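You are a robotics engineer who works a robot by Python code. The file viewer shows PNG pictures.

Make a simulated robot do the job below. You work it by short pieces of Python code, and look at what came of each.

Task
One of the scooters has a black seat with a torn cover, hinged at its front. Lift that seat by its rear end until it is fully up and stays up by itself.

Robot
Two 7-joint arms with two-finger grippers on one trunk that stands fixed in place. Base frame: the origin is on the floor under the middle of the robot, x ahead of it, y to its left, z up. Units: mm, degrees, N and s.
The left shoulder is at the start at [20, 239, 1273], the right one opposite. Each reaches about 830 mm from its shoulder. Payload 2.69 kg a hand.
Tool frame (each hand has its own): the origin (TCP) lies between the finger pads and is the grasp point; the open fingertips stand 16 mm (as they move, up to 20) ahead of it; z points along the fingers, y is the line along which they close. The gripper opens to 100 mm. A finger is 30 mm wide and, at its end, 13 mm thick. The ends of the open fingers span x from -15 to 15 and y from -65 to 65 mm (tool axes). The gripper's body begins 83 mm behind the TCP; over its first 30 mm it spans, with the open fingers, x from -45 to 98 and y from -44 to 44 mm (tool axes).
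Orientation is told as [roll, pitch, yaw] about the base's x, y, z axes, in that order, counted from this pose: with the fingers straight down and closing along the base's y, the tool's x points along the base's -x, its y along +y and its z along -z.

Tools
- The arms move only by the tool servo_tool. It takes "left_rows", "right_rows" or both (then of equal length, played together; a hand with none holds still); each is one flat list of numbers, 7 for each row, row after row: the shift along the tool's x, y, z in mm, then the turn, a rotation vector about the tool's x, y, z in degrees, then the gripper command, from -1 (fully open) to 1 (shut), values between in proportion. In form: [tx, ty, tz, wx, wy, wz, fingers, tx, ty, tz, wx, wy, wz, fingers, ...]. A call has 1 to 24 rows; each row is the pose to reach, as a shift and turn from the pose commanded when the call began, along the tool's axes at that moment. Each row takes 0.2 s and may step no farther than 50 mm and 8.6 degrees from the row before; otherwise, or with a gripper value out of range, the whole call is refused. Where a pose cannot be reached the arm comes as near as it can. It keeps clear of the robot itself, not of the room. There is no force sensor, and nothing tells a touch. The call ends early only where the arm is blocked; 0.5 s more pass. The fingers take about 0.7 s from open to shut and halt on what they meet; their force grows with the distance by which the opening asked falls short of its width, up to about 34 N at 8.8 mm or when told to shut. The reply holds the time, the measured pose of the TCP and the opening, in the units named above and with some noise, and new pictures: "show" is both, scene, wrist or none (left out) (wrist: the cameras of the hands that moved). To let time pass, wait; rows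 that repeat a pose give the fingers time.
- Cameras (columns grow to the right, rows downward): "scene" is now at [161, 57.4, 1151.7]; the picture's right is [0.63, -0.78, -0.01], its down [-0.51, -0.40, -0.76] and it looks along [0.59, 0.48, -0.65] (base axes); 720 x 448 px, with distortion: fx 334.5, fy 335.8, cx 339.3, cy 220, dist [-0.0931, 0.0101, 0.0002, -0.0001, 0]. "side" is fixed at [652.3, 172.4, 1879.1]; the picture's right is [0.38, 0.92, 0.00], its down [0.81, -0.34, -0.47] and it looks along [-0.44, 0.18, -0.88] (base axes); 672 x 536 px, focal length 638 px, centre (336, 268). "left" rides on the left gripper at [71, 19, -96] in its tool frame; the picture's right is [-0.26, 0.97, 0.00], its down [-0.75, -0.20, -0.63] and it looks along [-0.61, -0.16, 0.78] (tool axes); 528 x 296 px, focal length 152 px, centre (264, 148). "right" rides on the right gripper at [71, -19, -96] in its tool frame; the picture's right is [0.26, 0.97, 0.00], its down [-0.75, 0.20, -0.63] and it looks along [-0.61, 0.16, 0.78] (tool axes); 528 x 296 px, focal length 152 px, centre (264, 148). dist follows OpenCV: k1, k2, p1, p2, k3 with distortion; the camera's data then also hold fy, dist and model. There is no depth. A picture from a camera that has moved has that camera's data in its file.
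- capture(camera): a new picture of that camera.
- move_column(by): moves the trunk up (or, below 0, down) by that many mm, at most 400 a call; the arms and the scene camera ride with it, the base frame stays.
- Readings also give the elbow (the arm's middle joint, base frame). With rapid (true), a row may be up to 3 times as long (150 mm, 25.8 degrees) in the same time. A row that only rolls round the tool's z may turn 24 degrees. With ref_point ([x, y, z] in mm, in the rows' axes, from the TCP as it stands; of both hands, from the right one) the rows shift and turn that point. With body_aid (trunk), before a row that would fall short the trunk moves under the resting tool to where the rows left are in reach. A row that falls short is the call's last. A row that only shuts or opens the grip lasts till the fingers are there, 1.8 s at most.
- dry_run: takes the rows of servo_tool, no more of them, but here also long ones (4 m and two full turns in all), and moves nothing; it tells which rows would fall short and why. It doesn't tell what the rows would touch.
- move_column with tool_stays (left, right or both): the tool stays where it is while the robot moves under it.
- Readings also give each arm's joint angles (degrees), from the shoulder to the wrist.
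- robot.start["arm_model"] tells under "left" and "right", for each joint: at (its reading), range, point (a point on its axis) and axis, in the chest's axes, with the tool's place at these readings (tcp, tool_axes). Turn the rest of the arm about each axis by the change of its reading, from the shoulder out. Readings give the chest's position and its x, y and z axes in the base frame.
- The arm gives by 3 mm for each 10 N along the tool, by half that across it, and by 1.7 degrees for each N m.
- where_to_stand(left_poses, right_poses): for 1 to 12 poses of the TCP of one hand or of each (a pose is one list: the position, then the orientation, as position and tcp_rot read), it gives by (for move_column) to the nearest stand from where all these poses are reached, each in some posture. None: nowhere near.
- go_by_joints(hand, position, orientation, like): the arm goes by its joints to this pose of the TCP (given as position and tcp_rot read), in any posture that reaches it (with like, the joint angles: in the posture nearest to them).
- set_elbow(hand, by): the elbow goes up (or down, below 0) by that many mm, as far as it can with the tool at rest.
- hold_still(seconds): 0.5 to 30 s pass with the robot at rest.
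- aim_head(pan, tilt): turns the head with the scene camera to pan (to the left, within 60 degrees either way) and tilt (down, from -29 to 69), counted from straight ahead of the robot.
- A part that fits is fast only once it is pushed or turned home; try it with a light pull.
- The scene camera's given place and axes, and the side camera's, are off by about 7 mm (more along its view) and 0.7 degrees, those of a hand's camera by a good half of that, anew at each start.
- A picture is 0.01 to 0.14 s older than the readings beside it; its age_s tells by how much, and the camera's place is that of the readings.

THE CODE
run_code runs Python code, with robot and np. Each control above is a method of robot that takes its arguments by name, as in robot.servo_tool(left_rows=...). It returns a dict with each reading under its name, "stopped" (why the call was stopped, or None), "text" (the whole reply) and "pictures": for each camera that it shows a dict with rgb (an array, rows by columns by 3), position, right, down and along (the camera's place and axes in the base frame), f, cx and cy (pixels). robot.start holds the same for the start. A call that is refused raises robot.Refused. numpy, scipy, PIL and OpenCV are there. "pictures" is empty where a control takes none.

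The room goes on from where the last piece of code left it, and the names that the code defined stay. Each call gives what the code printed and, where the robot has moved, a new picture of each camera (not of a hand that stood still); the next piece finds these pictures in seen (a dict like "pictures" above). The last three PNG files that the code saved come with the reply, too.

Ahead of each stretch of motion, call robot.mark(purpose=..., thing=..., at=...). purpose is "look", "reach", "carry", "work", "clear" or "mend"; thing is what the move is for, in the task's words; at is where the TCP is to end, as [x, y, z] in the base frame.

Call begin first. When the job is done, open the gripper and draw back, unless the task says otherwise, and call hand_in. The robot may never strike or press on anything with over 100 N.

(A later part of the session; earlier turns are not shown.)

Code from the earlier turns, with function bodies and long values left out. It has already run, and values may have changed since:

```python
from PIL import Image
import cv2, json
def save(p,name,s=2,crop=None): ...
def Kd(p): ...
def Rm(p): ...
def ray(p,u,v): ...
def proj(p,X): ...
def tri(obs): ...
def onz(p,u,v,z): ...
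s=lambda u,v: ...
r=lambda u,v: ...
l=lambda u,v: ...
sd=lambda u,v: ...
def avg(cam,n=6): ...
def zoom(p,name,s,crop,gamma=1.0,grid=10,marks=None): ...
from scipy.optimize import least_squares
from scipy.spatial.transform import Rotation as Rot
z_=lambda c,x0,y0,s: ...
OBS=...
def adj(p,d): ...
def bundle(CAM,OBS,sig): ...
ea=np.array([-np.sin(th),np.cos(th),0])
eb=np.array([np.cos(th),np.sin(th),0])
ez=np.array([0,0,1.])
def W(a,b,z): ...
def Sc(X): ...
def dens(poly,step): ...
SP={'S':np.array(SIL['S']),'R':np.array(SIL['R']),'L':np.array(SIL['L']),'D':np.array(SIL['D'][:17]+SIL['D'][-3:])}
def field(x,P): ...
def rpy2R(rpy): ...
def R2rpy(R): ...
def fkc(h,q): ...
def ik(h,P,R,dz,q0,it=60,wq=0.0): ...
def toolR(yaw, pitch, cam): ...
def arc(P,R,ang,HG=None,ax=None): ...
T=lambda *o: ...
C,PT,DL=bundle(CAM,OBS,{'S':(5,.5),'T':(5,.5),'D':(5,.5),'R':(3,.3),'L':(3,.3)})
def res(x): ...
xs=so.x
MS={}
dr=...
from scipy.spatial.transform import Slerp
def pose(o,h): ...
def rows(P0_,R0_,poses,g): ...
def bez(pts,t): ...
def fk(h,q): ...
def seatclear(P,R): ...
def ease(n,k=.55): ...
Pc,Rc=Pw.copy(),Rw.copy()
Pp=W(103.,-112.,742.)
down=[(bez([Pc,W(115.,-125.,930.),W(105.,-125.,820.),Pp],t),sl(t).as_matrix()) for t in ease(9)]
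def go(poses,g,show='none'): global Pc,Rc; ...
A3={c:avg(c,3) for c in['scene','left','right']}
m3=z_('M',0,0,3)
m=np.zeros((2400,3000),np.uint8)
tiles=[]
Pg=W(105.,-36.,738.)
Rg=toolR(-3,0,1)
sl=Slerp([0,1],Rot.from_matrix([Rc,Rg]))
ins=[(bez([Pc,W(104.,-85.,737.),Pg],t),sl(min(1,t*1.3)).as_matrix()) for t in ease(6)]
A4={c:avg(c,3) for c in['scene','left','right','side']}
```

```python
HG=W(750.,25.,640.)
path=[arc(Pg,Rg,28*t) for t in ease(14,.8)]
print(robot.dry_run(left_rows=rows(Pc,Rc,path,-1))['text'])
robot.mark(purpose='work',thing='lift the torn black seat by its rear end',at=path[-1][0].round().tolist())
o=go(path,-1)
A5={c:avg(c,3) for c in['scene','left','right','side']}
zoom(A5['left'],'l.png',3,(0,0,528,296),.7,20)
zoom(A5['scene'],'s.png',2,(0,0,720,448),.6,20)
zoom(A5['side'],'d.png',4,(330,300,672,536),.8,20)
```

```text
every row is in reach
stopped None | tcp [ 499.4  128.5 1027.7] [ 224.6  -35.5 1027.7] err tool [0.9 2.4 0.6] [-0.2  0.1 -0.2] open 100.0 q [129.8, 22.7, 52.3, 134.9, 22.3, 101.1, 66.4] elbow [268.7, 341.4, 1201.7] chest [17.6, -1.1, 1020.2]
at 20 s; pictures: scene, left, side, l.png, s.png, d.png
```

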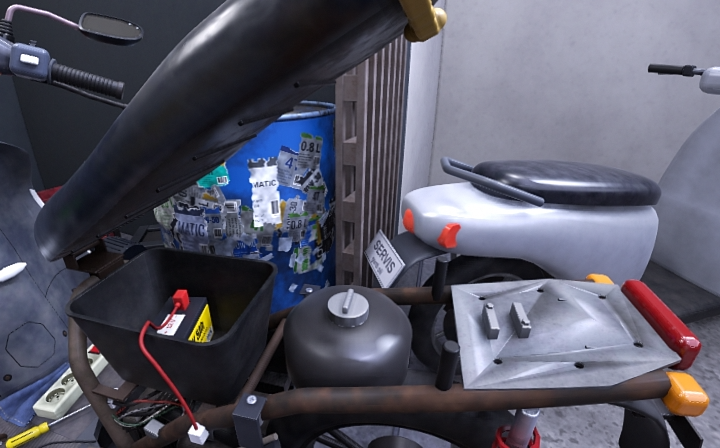

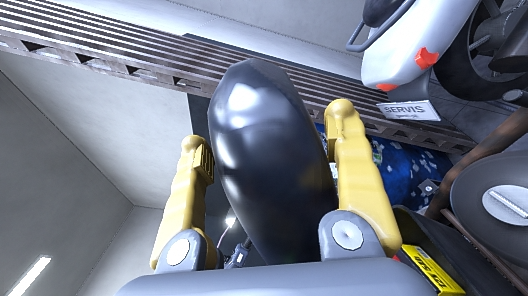

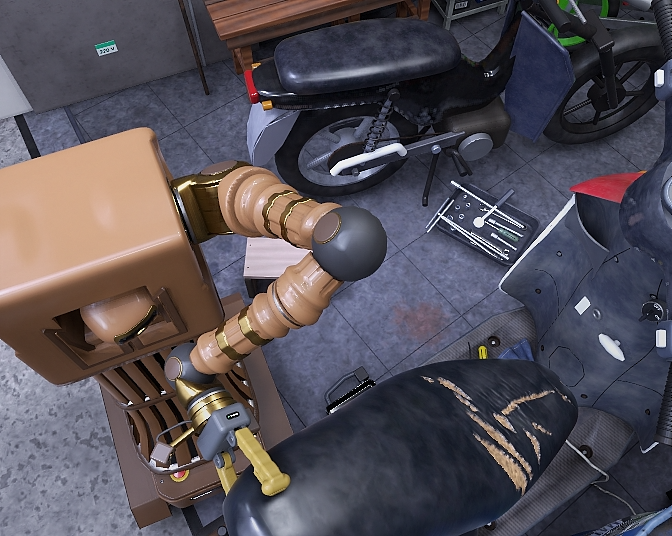

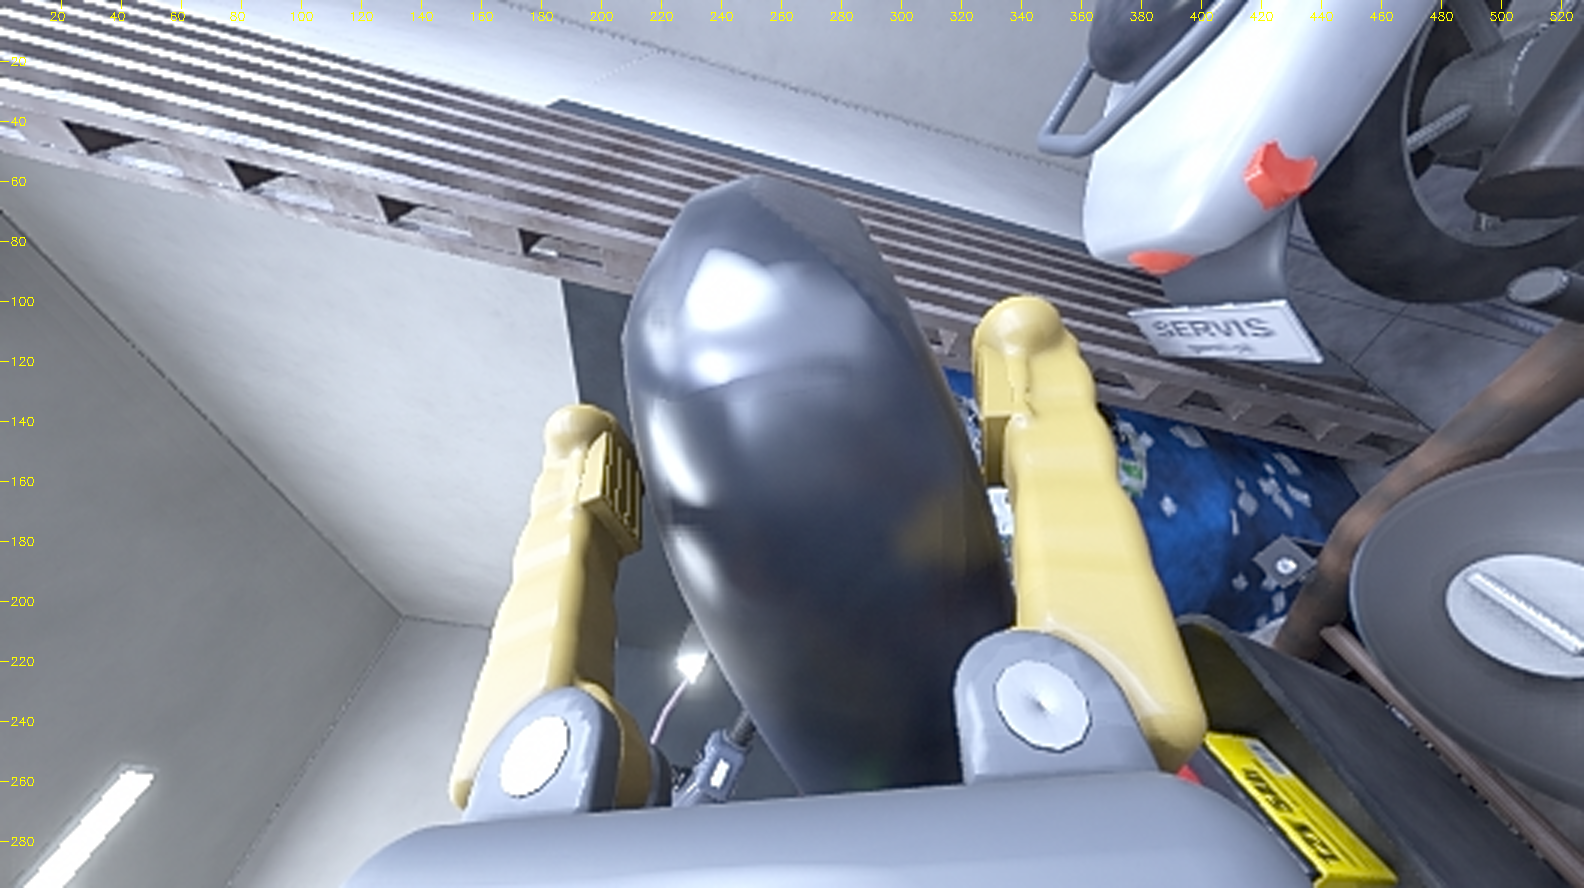

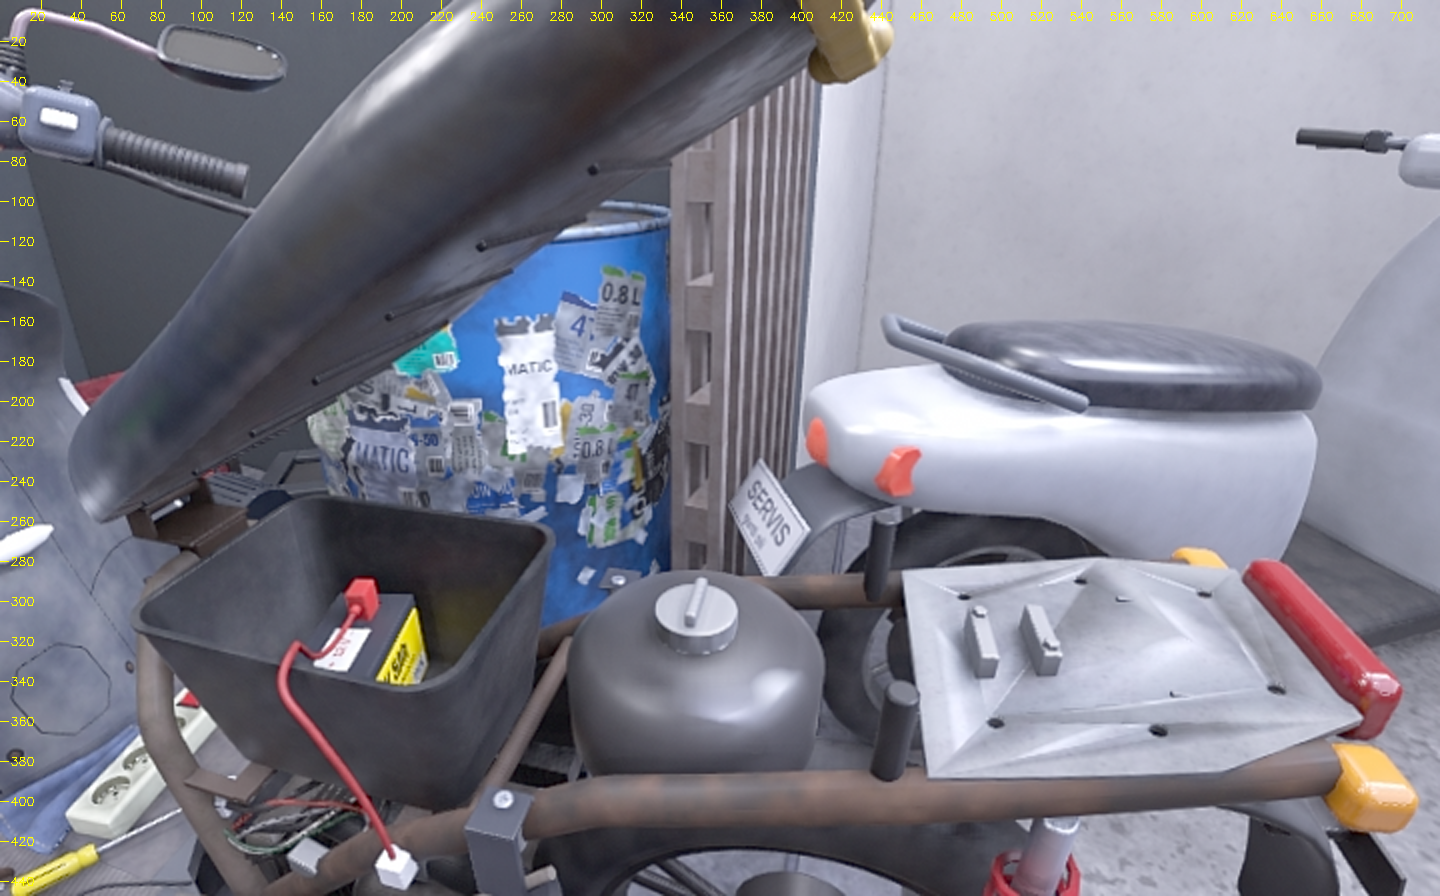

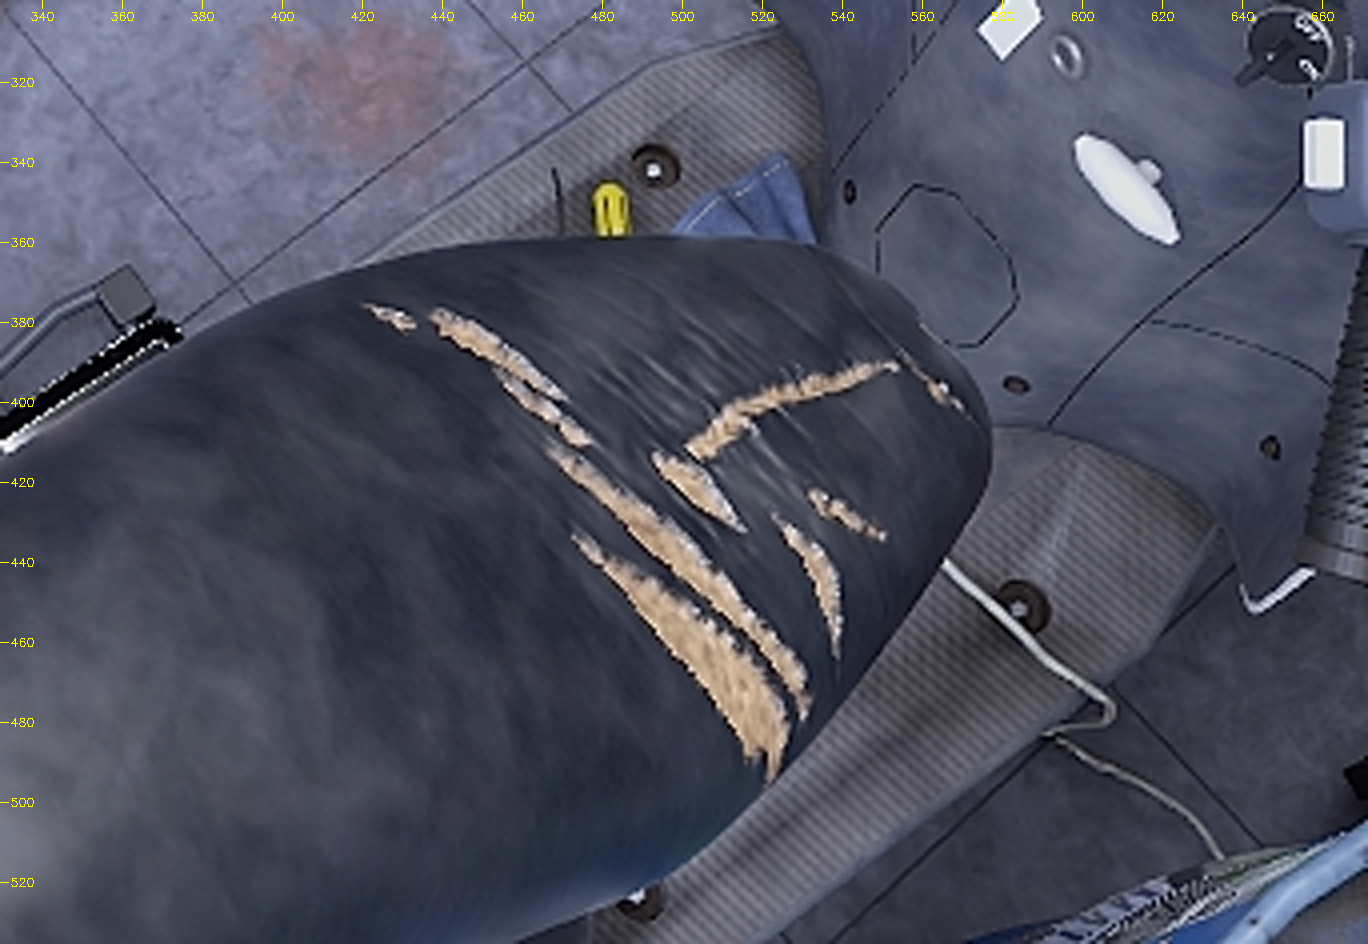

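```python
d5=z_('D',330,300,4)
TE=['tear near end','tear mid blob','front small tear','tear3','tear4']
# seat points along the side camera's first rays, at the triangulated depth
SPT={}
for k in TE:
    ob=[o_ for o_ in OBS[k] if o_[0]=='D'][0]; o_,r_=ray(C['D'],ob[1],ob[2]); SPT[k]=o_+r_*((PT[k]-o_)@r_)
o_,r_=ray(A4['left'],*m3(762,201)[1:]); tip0=o_+r_*((0-Sc(o_)[1])/(r_@eb)); print('tip',Sc(tip0))
ST=[dict(tears=dict(zip(TE,[d5(*p)[1:] for p in[(393,318),(693,488),(938,392),(845,515),(818,575)]])),hand=A5['left'],tip=m3(757,175)[1:])]
def hinge(x):
    ax=np.cos(np.radians(x[2]))*eb+np.sin(np.radians(x[2]))*ea+np.radians(x[3])*ez
    return W(x[0],20.,x[1]),ax/np.linalg.norm(ax)
def resh(x):
    H,ax=hinge(x); o=[x[2]/3,x[3]/1.]
    for s_,an in zip(ST,x[4:]):
        for k,uv in s_['tears'].items(): o+=list(proj(C['D'],arc(SPT[k],np.eye(3),an,H,ax)[0])[0]-uv)
        o+=list((proj(s_['hand'],arc(tip0,np.eye(3),an,H,ax)[0])[0]-s_['tip'])/1.5)
    return np.array(o)
so=least_squares(resh,[750,640,0,0,28]); print(so.x.round(1),so.fun.round(1),np.sqrt(np.diag(np.linalg.inv(so.jac.T@so.jac))).round(1))
H1,AX1=hinge(so.x)
Cs=adj(A5['scene'],DL['T'])
zoom(Cs,'s.png',10,(20,210,140,300),.45,10,marks=[(np.array([H1+AX1*t for t in range(-40,41,10)]),(255,0,0))])
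```

```text
tip [5.38566232e+01 1.20997020e-14 7.33608560e+02]
[ 7.676e+02  6.466e+02  6.000e-01 -0.000e+00  2.710e+01] [ 0.2 -0.  -0.3  0.4  0.4 -0.3  0.7  0.4  0.3  0.3 -0.9 -0.4 -0.1  0.1] [4.1 1.7 0.9 0.6 0.2]
at 20 s; pictures: s.png
```

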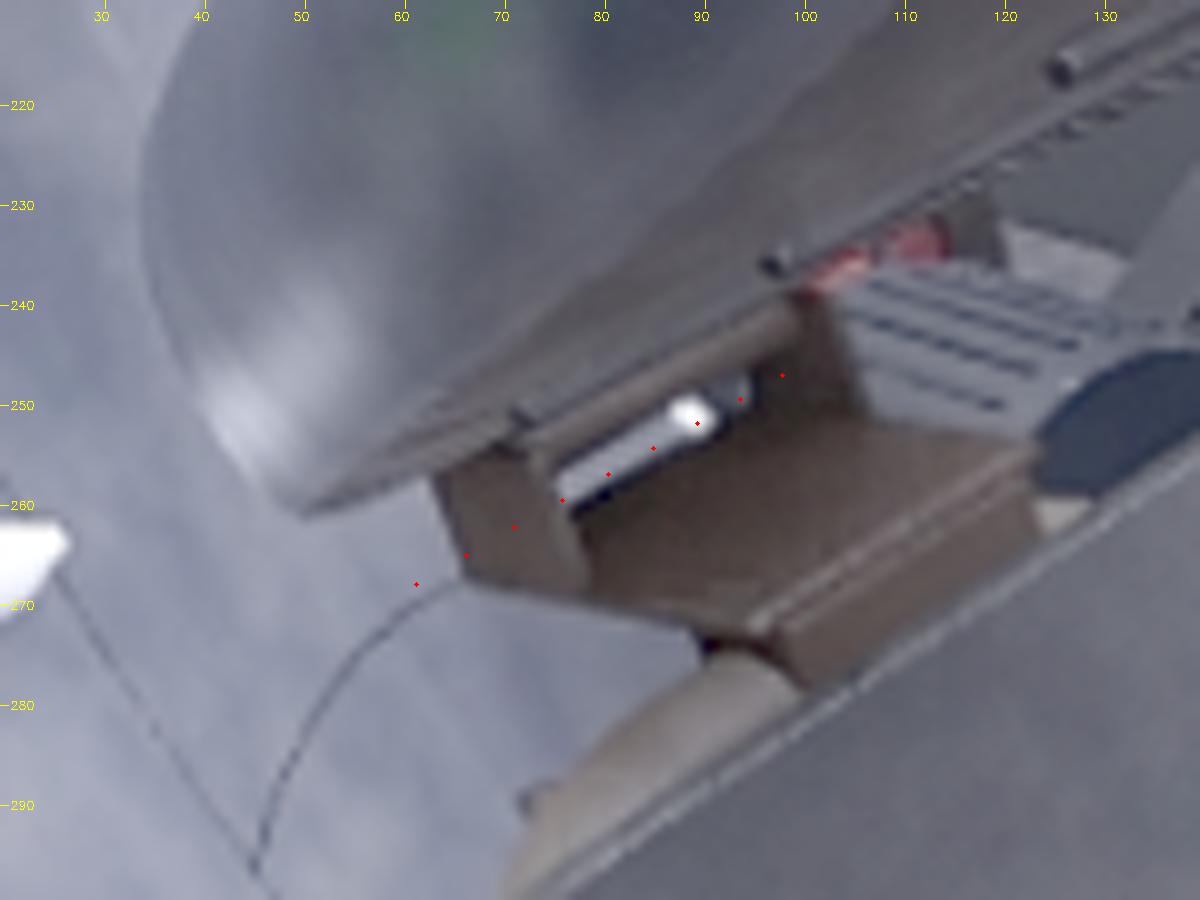

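```python
def give(n=10):
    Ps=[];Rs=[]
    for i in range(n):
        c=robot.capture(camera='left')
        if 'left_position' not in c: print(c.keys()); return
        P,R=pose(c,'left'); Ps.append(Rc.T@(P-Pc)); Rs.append(np.degrees(Rot.from_matrix(Rc.T@R).as_rotvec()))
    print('give',np.mean(Ps,0).round(2),'+-',(np.std(Ps,0)/n**.5).round(2),'rot',np.mean(Rs,0).round(2)); return np.mean(Ps,0)
give()
camo=np.array([71,19,-96.])
print('unloaded',Rg.T@(A4['left']['position']-Pg)-camo,'loaded',Rc.T@(A5['left']['position']-Pc)-camo)
aa,bb,zz=np.meshgrid(np.arange(50,820,6.),np.arange(-170,190,6.),np.arange(590,830,4.),indexing='ij')
ins_=(field(xs,np.stack([aa,bb,zz],-1))<0)&(zz>np.interp(aa,[60,150,480,790],[705,690,655,650]))
ca,cz=aa[ins_].mean(),zz[ins_].mean(); print('centroid',ca,cz,'balance',90-np.degrees(np.arctan2(cz-647,767.6-ca)))
u2=lambda X,Y:(Cs,X/2-.25,Y/2-.25)
for k,obs in{'switch':[u2(59,119),(C['S'],171.3,53.3),(C['D'],660.5,338)],'grip root':[u2(110,140),(C['S'],191,58)],'grip end':[u2(243,182),(C['S'],246,73)]}.items():
    X,e=tri(obs); an=[a for a in np.arange(60,120,.5) if field(xs,Sc(arc(X,np.eye(3),-a,H1,AX1)[0]))<(0 if k=='switch' else 17)]
    print(k,np.round(Sc(X)),e,an[:1])
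```

```text
dict_keys(['stopped', 'text', 'taken', 'pictures'])
unloaded [ 0.6517859  -0.5         0.39991074] loaded [ 1.13012541  2.95395221 -0.4771654 ]
centroid 423.61655970750996 710.5264378734826 balance 79.53657905691414
switch [848.  88. 986.] [0.4, 0.5, 0.1] [np.float64(87.5)]
grip root [842. 128. 967.] [0.9, 0.9] [np.float64(84.0)]
grip end [765. 203. 922.] [2.8, 2.8] []
at 20 s; pictures: none, as the robot has not moved
```

```python
def give(n=12):
    ps=[robot.capture(camera='left')['pictures']['left'] for i in range(n)]
    Ps=np.array([Rc.T@(np.array(p['position'])-Pc)-camo for p in ps])
    print('give',Ps.mean(0).round(2),'+-',(Ps.std(0)/n**.5).round(2))
    p=dict(ps[0]); p['rgb']=np.mean([np.asarray(q['rgb'],float) for q in ps[:4]],0)
    for k in ['position','right','down','along']: p[k]=np.mean([q[k] for q in ps],0)
    return p
give()
P27,R27=Pc.copy(),Rc.copy()
def at(an): return arc(P27,R27,an-27.1,H1,AX1)
path=[at(27.1+(62-27.1)*t) for t in ease(17,.85)]
d=robot.dry_run(left_rows=rows(Pc,Rc,path+[at(a) for a in(68,74,80,86,92)],-1)); print(d['text'])
assert 'every row' in d['text']
robot.mark(purpose='look',thing='raised seat and handlebar',at=Pc.round().tolist())
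robot.aim_head(pan=55,tilt=-5)
robot.mark(purpose='work',thing='lift the torn black seat by its rear end',at=path[-1][0].round().tolist())
o=go(path,-1)
A6={c:avg(c,3) for c in['scene','side']}; A6['left']=give()
zoom(A6['left'],'l.png',3,(0,0,528,296),.7,20)
zoom(A6['scene'],'s.png',2,(0,0,720,448),.6,20)
```

```text
give [ 1.13  2.95 -0.48] +- [0. 0. 0.]
every row is in reach
stopped None | tcp [ 434.7  436.7 1268.7] [ 539.5  -39.4 1268.7] err tool [ 0.6  3.3 -0.1] [ 0.2 -0.1  0.2] open 100.0 q [158.6, 85.3, 72.4, 122.9, 53.5, 64.0, 22.8] elbow [48.5, 558.1, 1064.8] chest [18.4, -1.2, 1018.0]
give [-0.05  3.9   0.52] +- [0. 0. 0.]
at 25 s; pictures: scene, left, side, l.png, s.png
```

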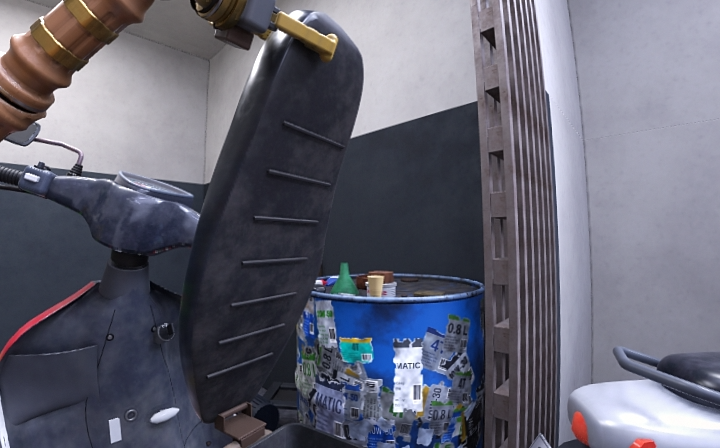

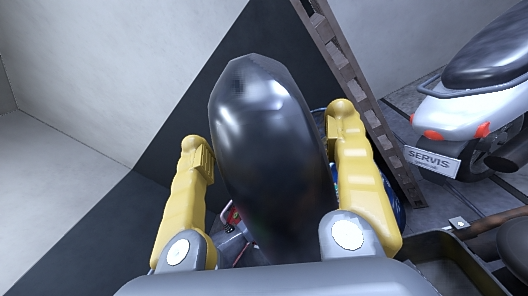

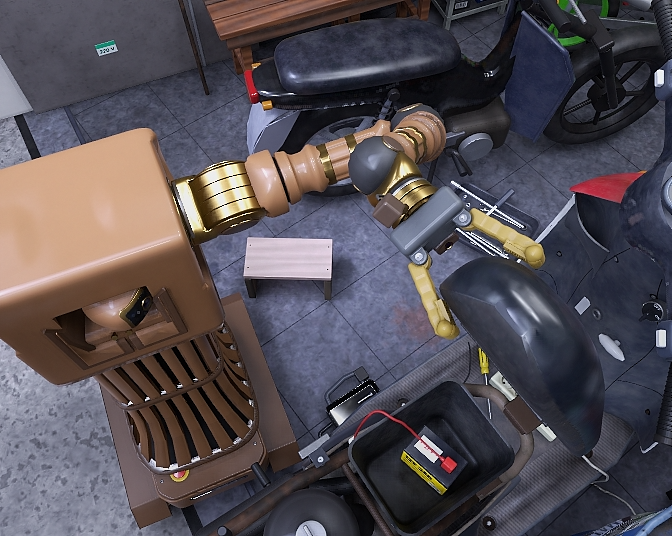

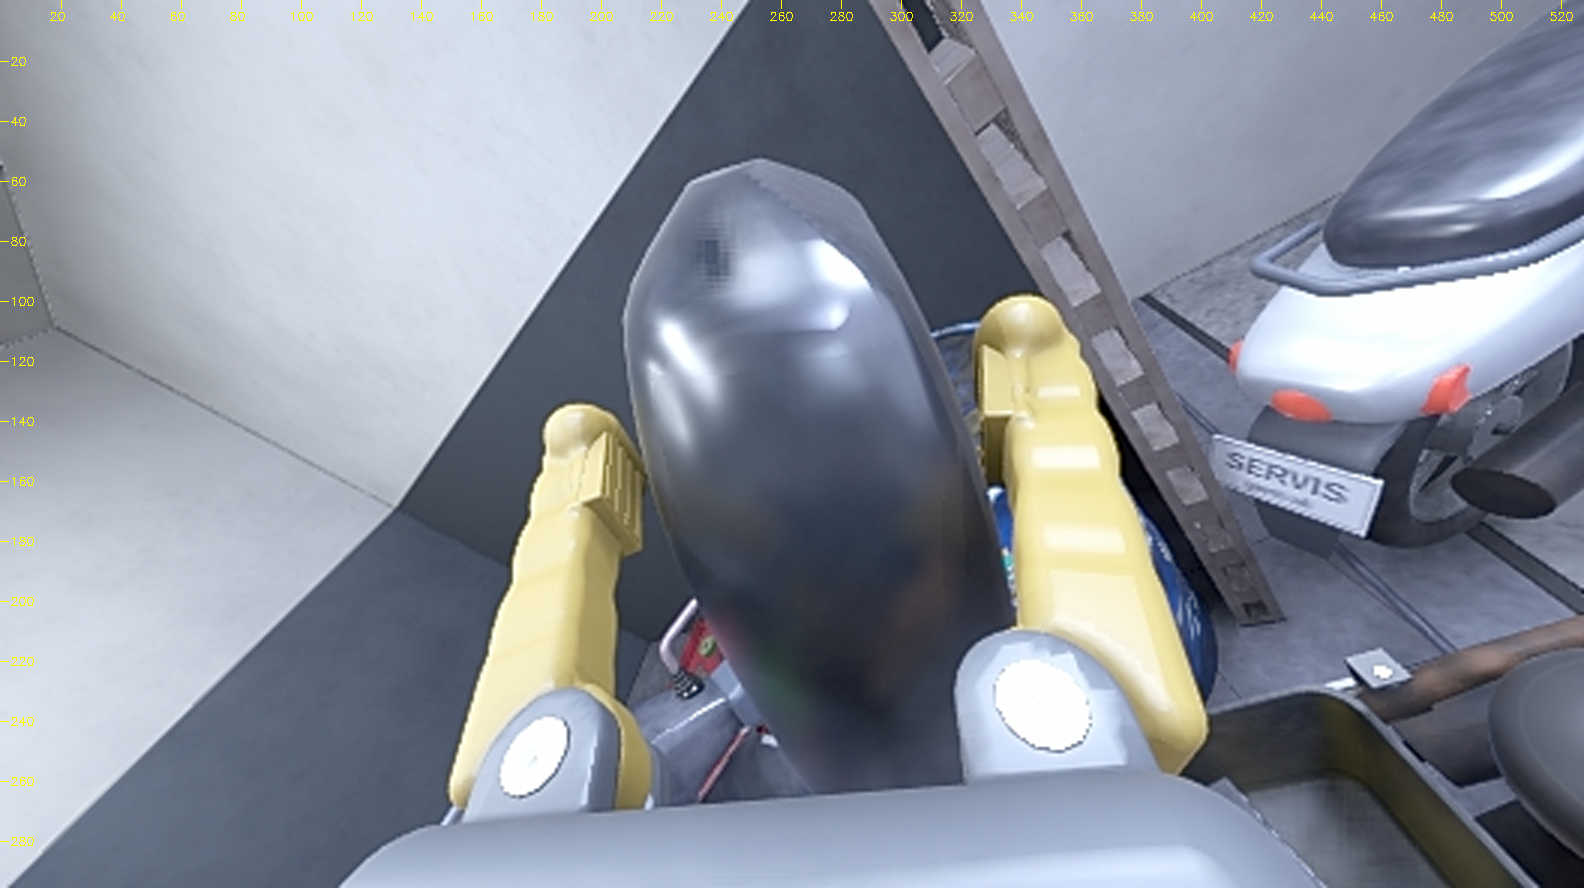

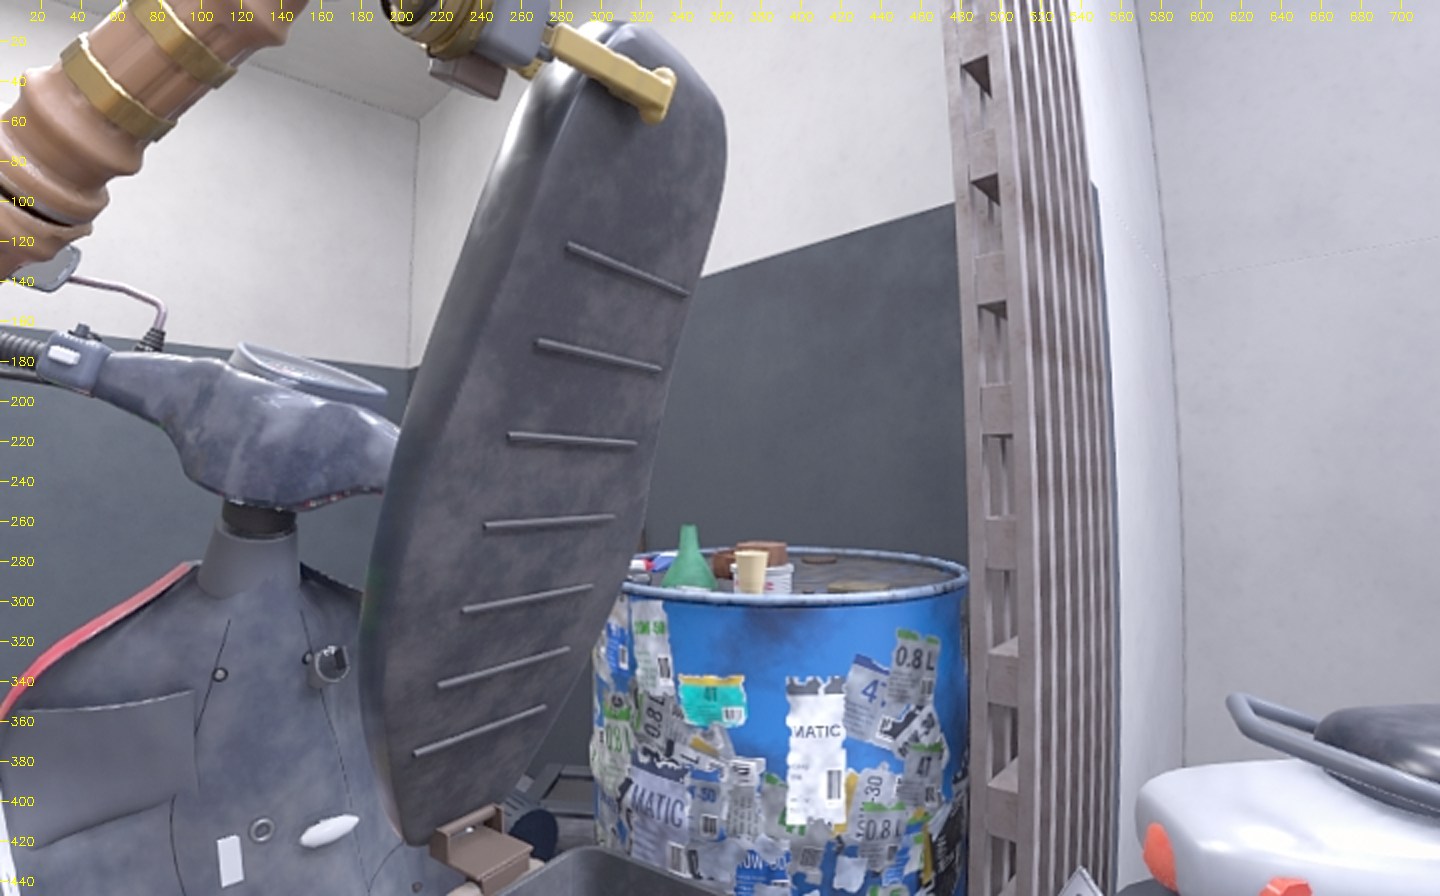

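```python
def give2(n=6):
    E=[];ch=[]
    for i in range(n):
        o=robot.hold_still(seconds=0.5); P,R=pose(o,'left')
        E.append(np.r_[Rc.T@(P-Pc),np.degrees(Rot.from_matrix(Rc.T@R).as_rotvec())]); ch.append(o['chest position'])
    E=np.array(E); print(E[:,:3].round(1).tolist()); print('give',E.mean(0).round(2),'chest',np.mean(ch,0).round(1),'open',o['left_opening']); return E.mean(0)
give2(6)
zoom(A6['side'],'d.png',4,(370,180,672,480),.7,20)
zoom(A6['scene'],'s.png',8,(220,0,380,110),.6,20)
```

```text
[[0.5, 3.0, -0.1], [0.5, 3.0, -0.1], [0.5, 3.0, -0.1], [0.5, 3.0, -0.1], [0.5, 3.0, -0.1], [0.5, 3.0, -0.1]]
give [ 0.49  2.96 -0.13  0.54 -0.1   0.22] chest [  18.4   -1.2 1018. ] open 100.0
at 28 s; pictures: scene, side, d.png, s.png
```

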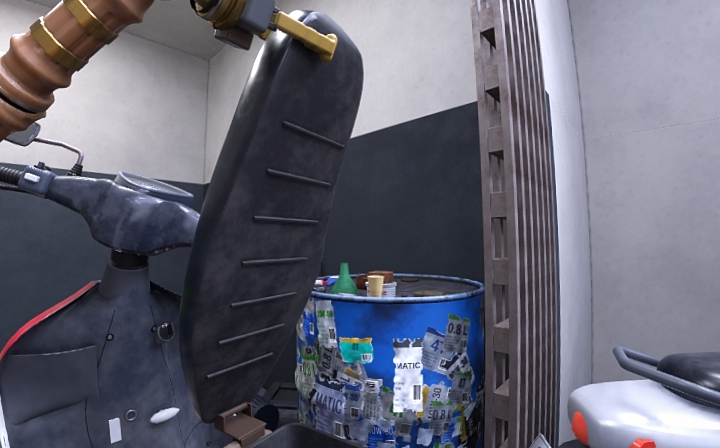

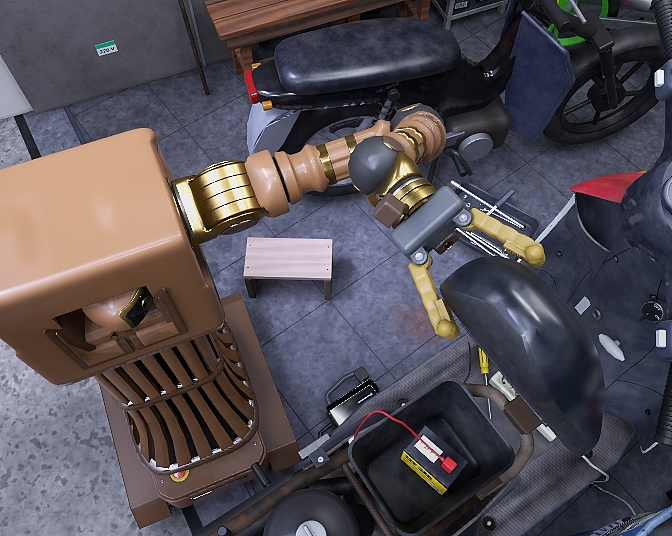

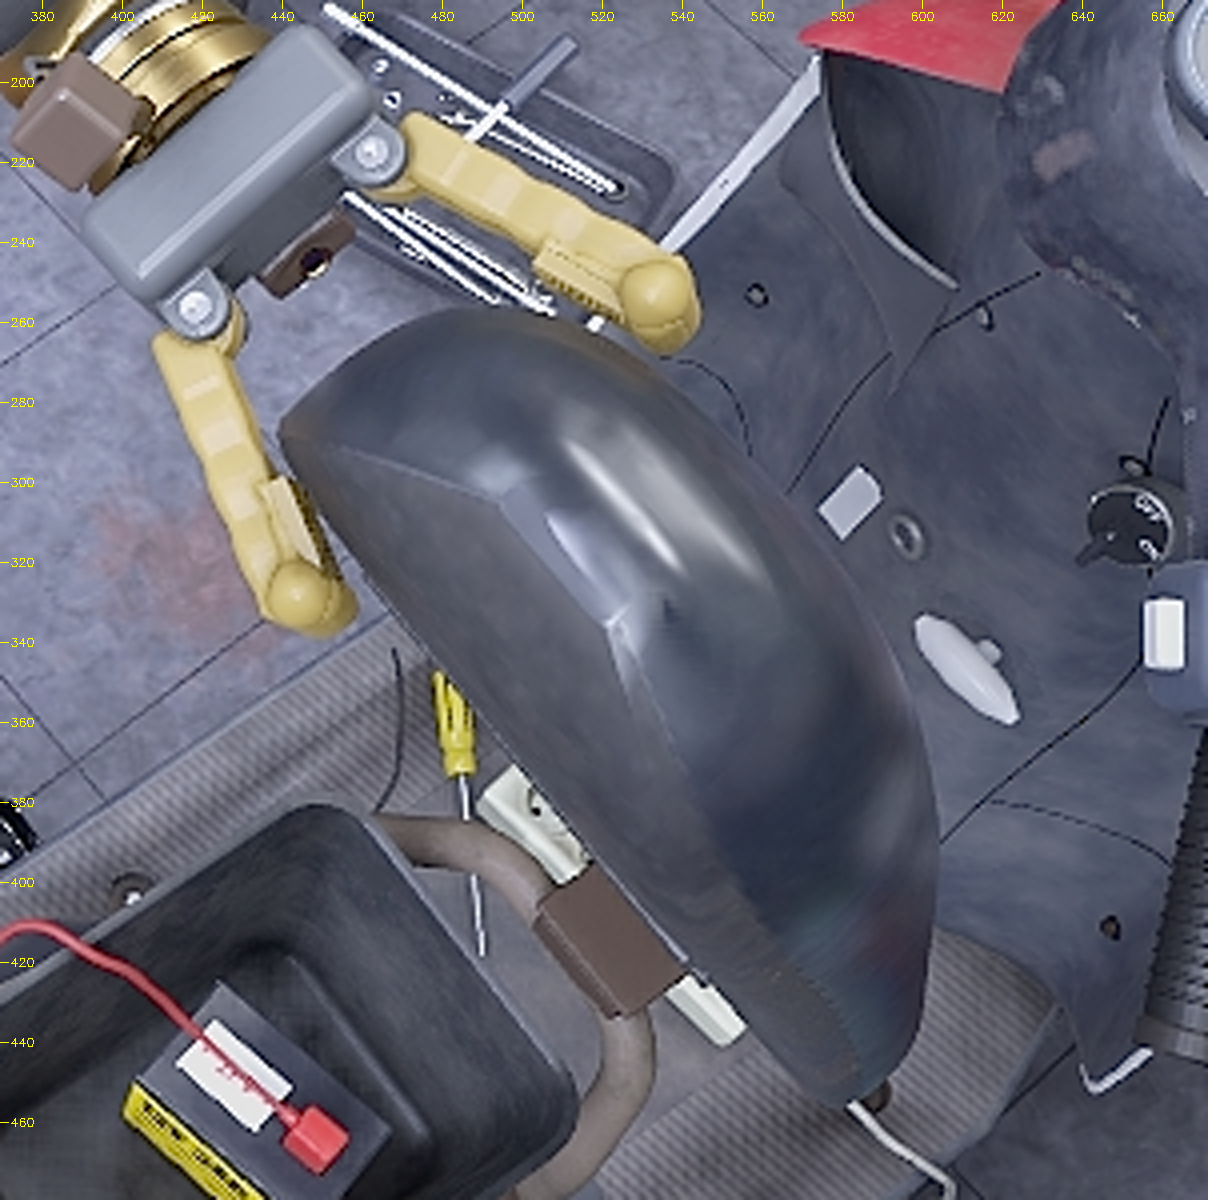

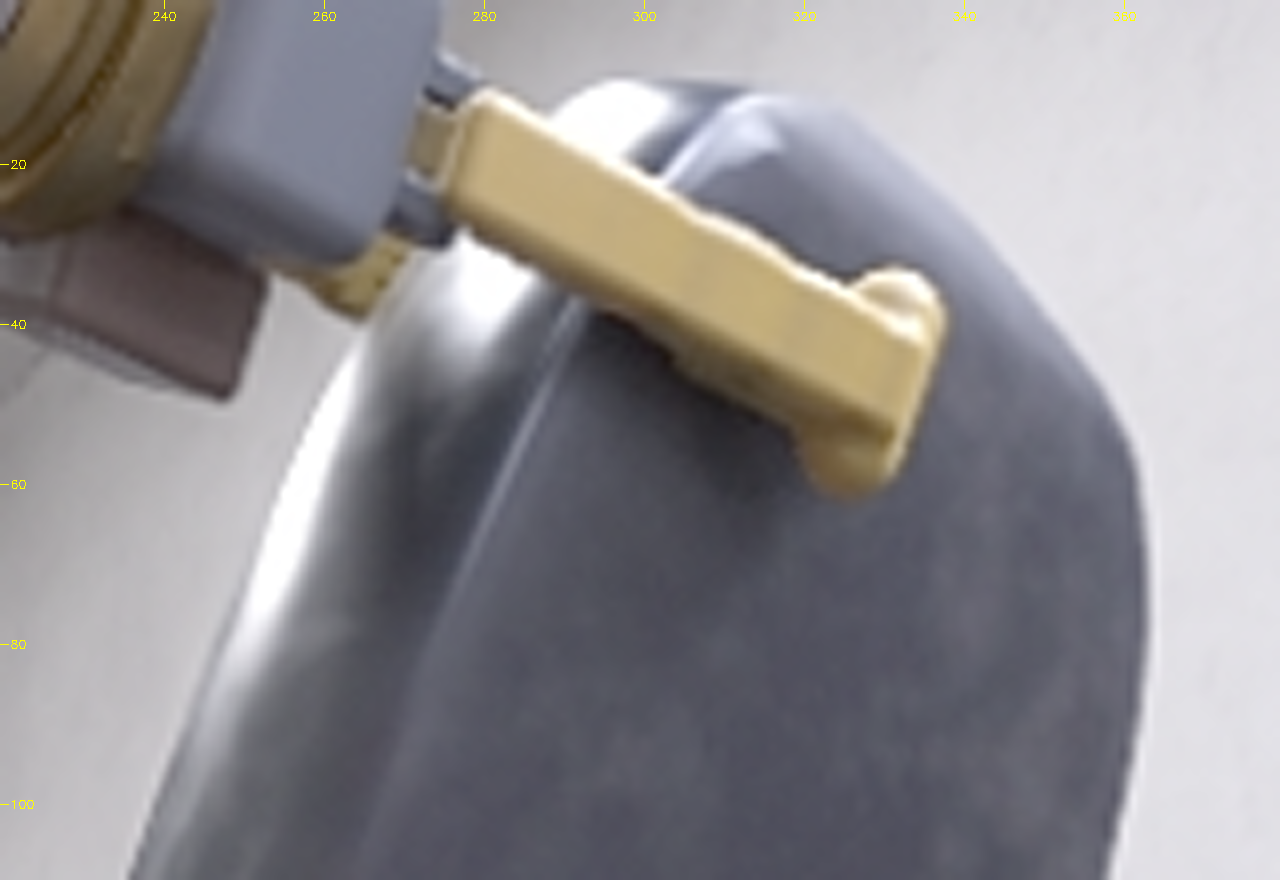

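```python
path=[at(62+9*t) for t in ease(9,.9)]
robot.mark(purpose='work',thing='lift the torn black seat by its rear end',at=path[-1][0].round().tolist())
o=go(path,-1)
A7={c:avg(c,3) for c in['scene','side','left']}
zoom(A7['left'],'l.png',5,(150,30,400,270),.7,20)
zoom(A7['side'],'d.png',4,(400,100,672,400),.7,20)
```

```text
stopped None | tcp [ 414.1  536.7 1297.1] [ 641.6  -40.3 1297.1] err tool [0.4 1.2 0.1] [ 0.1 -0.1 -0.2] open 100.0 q [162.4, 90.4, 75.5, 108.1, 65.9, 60.0, 9.2] elbow [36.7, 559.7, 1039.8] chest [18.1, -1.0, 1018.1]
at 30 s; pictures: scene, left, side, l.png, d.png
```

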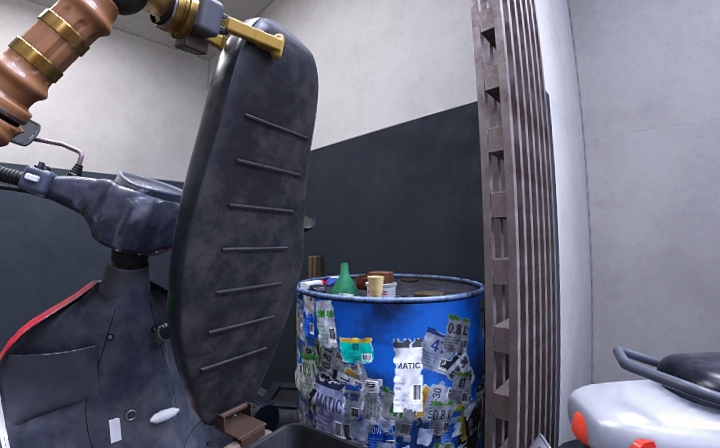

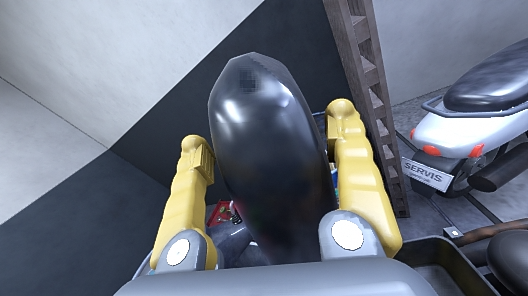

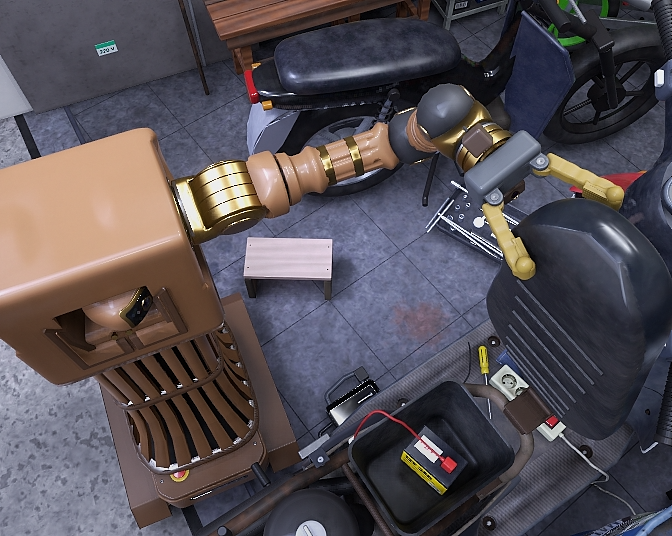

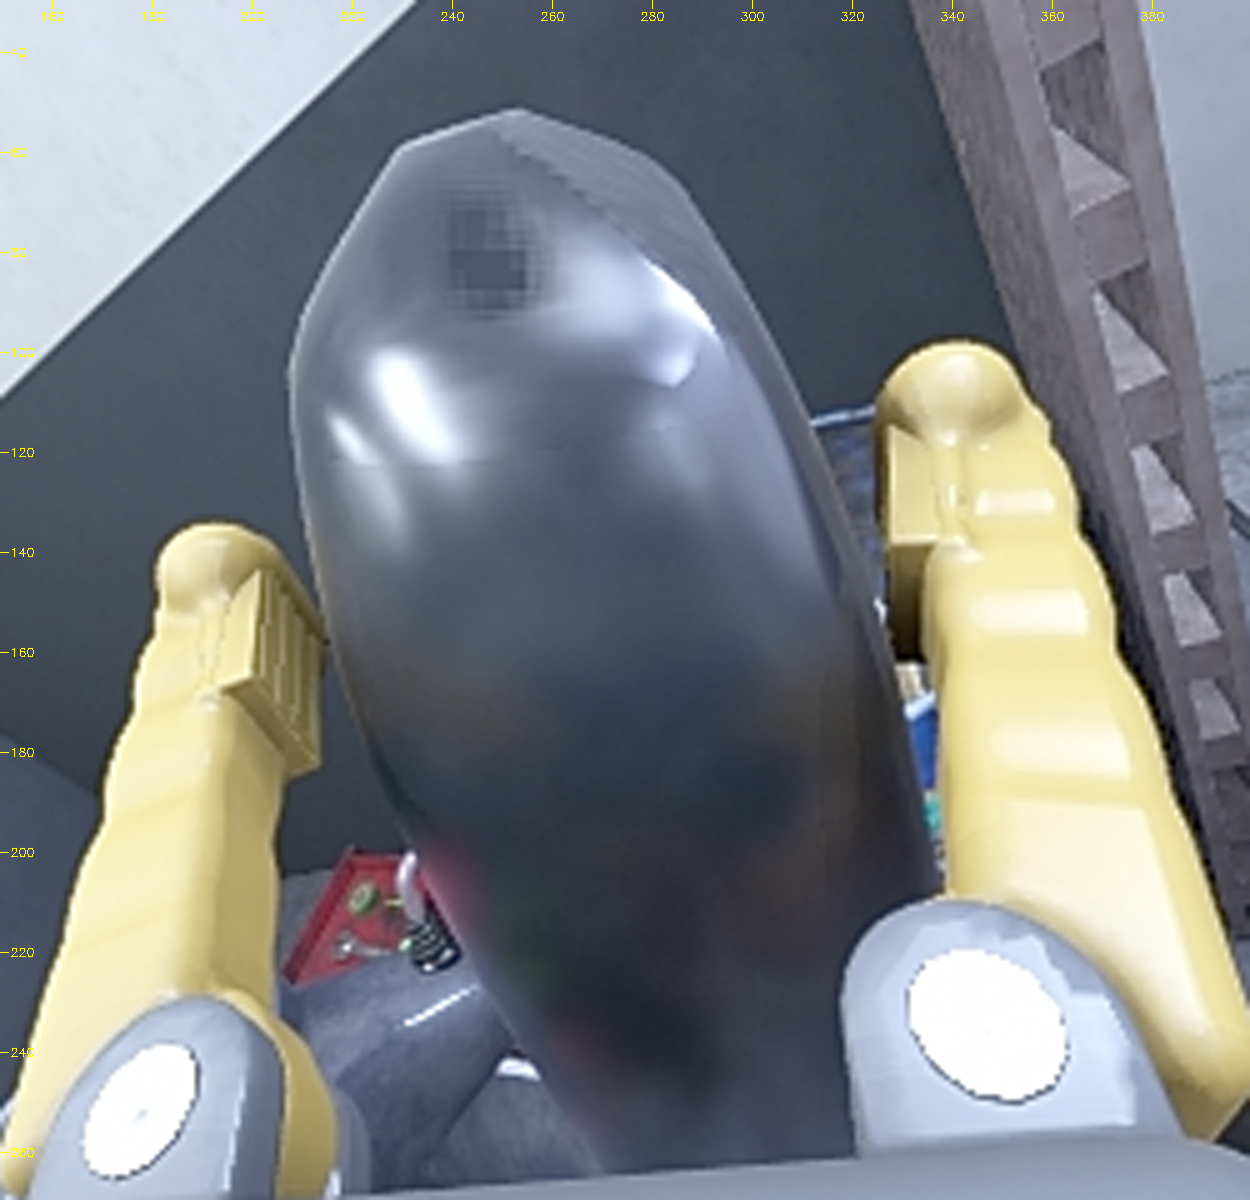

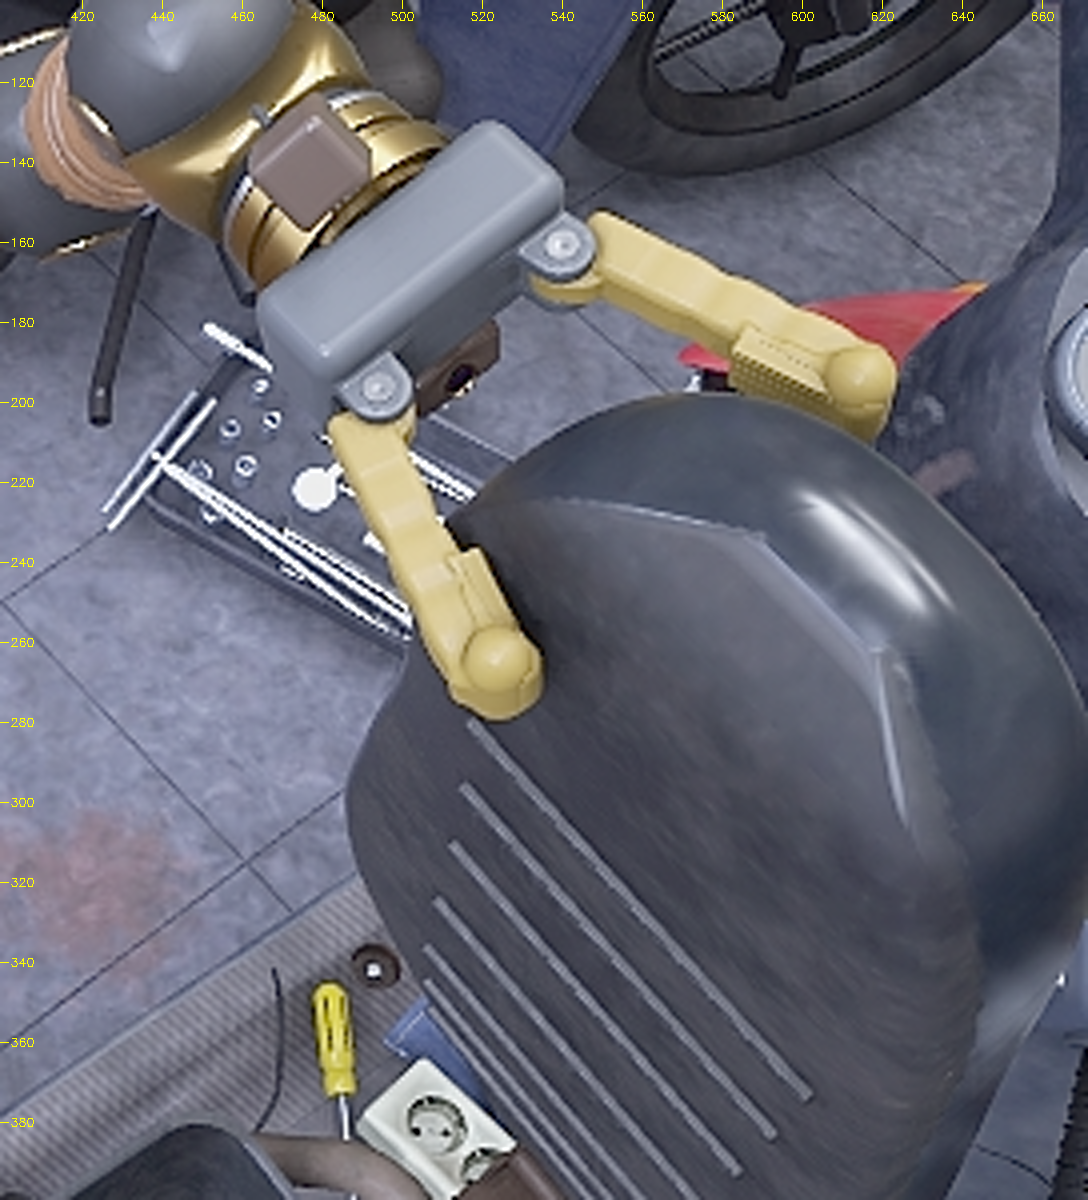

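```python
LOG=[]
an=71.
def creep(to,step=1.0):
    global an
    g=LOG[-1][1] if LOG else 1.2
    while an<to-1e-6:
        d=min(step if g<2.6 else step/2,to-an)
        o=robot.servo_tool(left_rows=rows(Pc,Rc,[at(an+d/2),at(an+d)],-1),show='wrist')
        an+=d; globals()['Pc'],globals()['Rc']=at(an)
        P,R=pose(o,'left'); e=Rc.T@(P-Pc); g=e[1]
        LOG.append((an,g,o['pictures']['left'])); print(an,e.round(1),o['stopped'],o['clock'])
        if o['stopped'] or g>4.3: break
    return o
def strip(n,name='strip.png'):
    ims=[]
    for a_,g,p in LOG[-n:]:
        im=cv2.resize(np.asarray(p['rgb'])[40:190,175:355].astype(np.uint8),None,fx=2,fy=2,interpolation=cv2.INTER_CUBIC)
        for x in(208,253): cv2.line(im,(int((x-175+.5)*2),0),(int((x-175+.5)*2),150),(255,0,0),1)
        cv2.putText(im,'%.1f'%a_,(150,280),0,.7,(255,255,0),2); ims.append(im)
    while len(ims)%4: ims.append(ims[0]*0)
    Image.fromarray(np.vstack([np.hstack(ims[i:i+4]) for i in range(0,len(ims),4)])).save(name)
robot.mark(purpose='work',thing='ease the torn black seat up to its stop',at=at(79)[0].round().tolist())
o=creep(79); strip(8)
```

```text
72.0 [ 1.5  1.6 -0.3] None 31.2
73.0 [0.6 1.9 0.3] None 31.9
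74.0 [-0.4  1.1 -0.5] None 32.8
75.0 [-0.6  0.5 -1. ] None 33.6
76.0 [-0.   1.5 -0.1] None 34.5
77.0 [-0.2  0.2  0.8] None 35.5
78.0 [-0.  -1.8 -0.6] None 36.3
79.0 [ 0.3  0.2 -1.1] None 37.2
at 37 s; pictures: scene, left, side, strip.png
```

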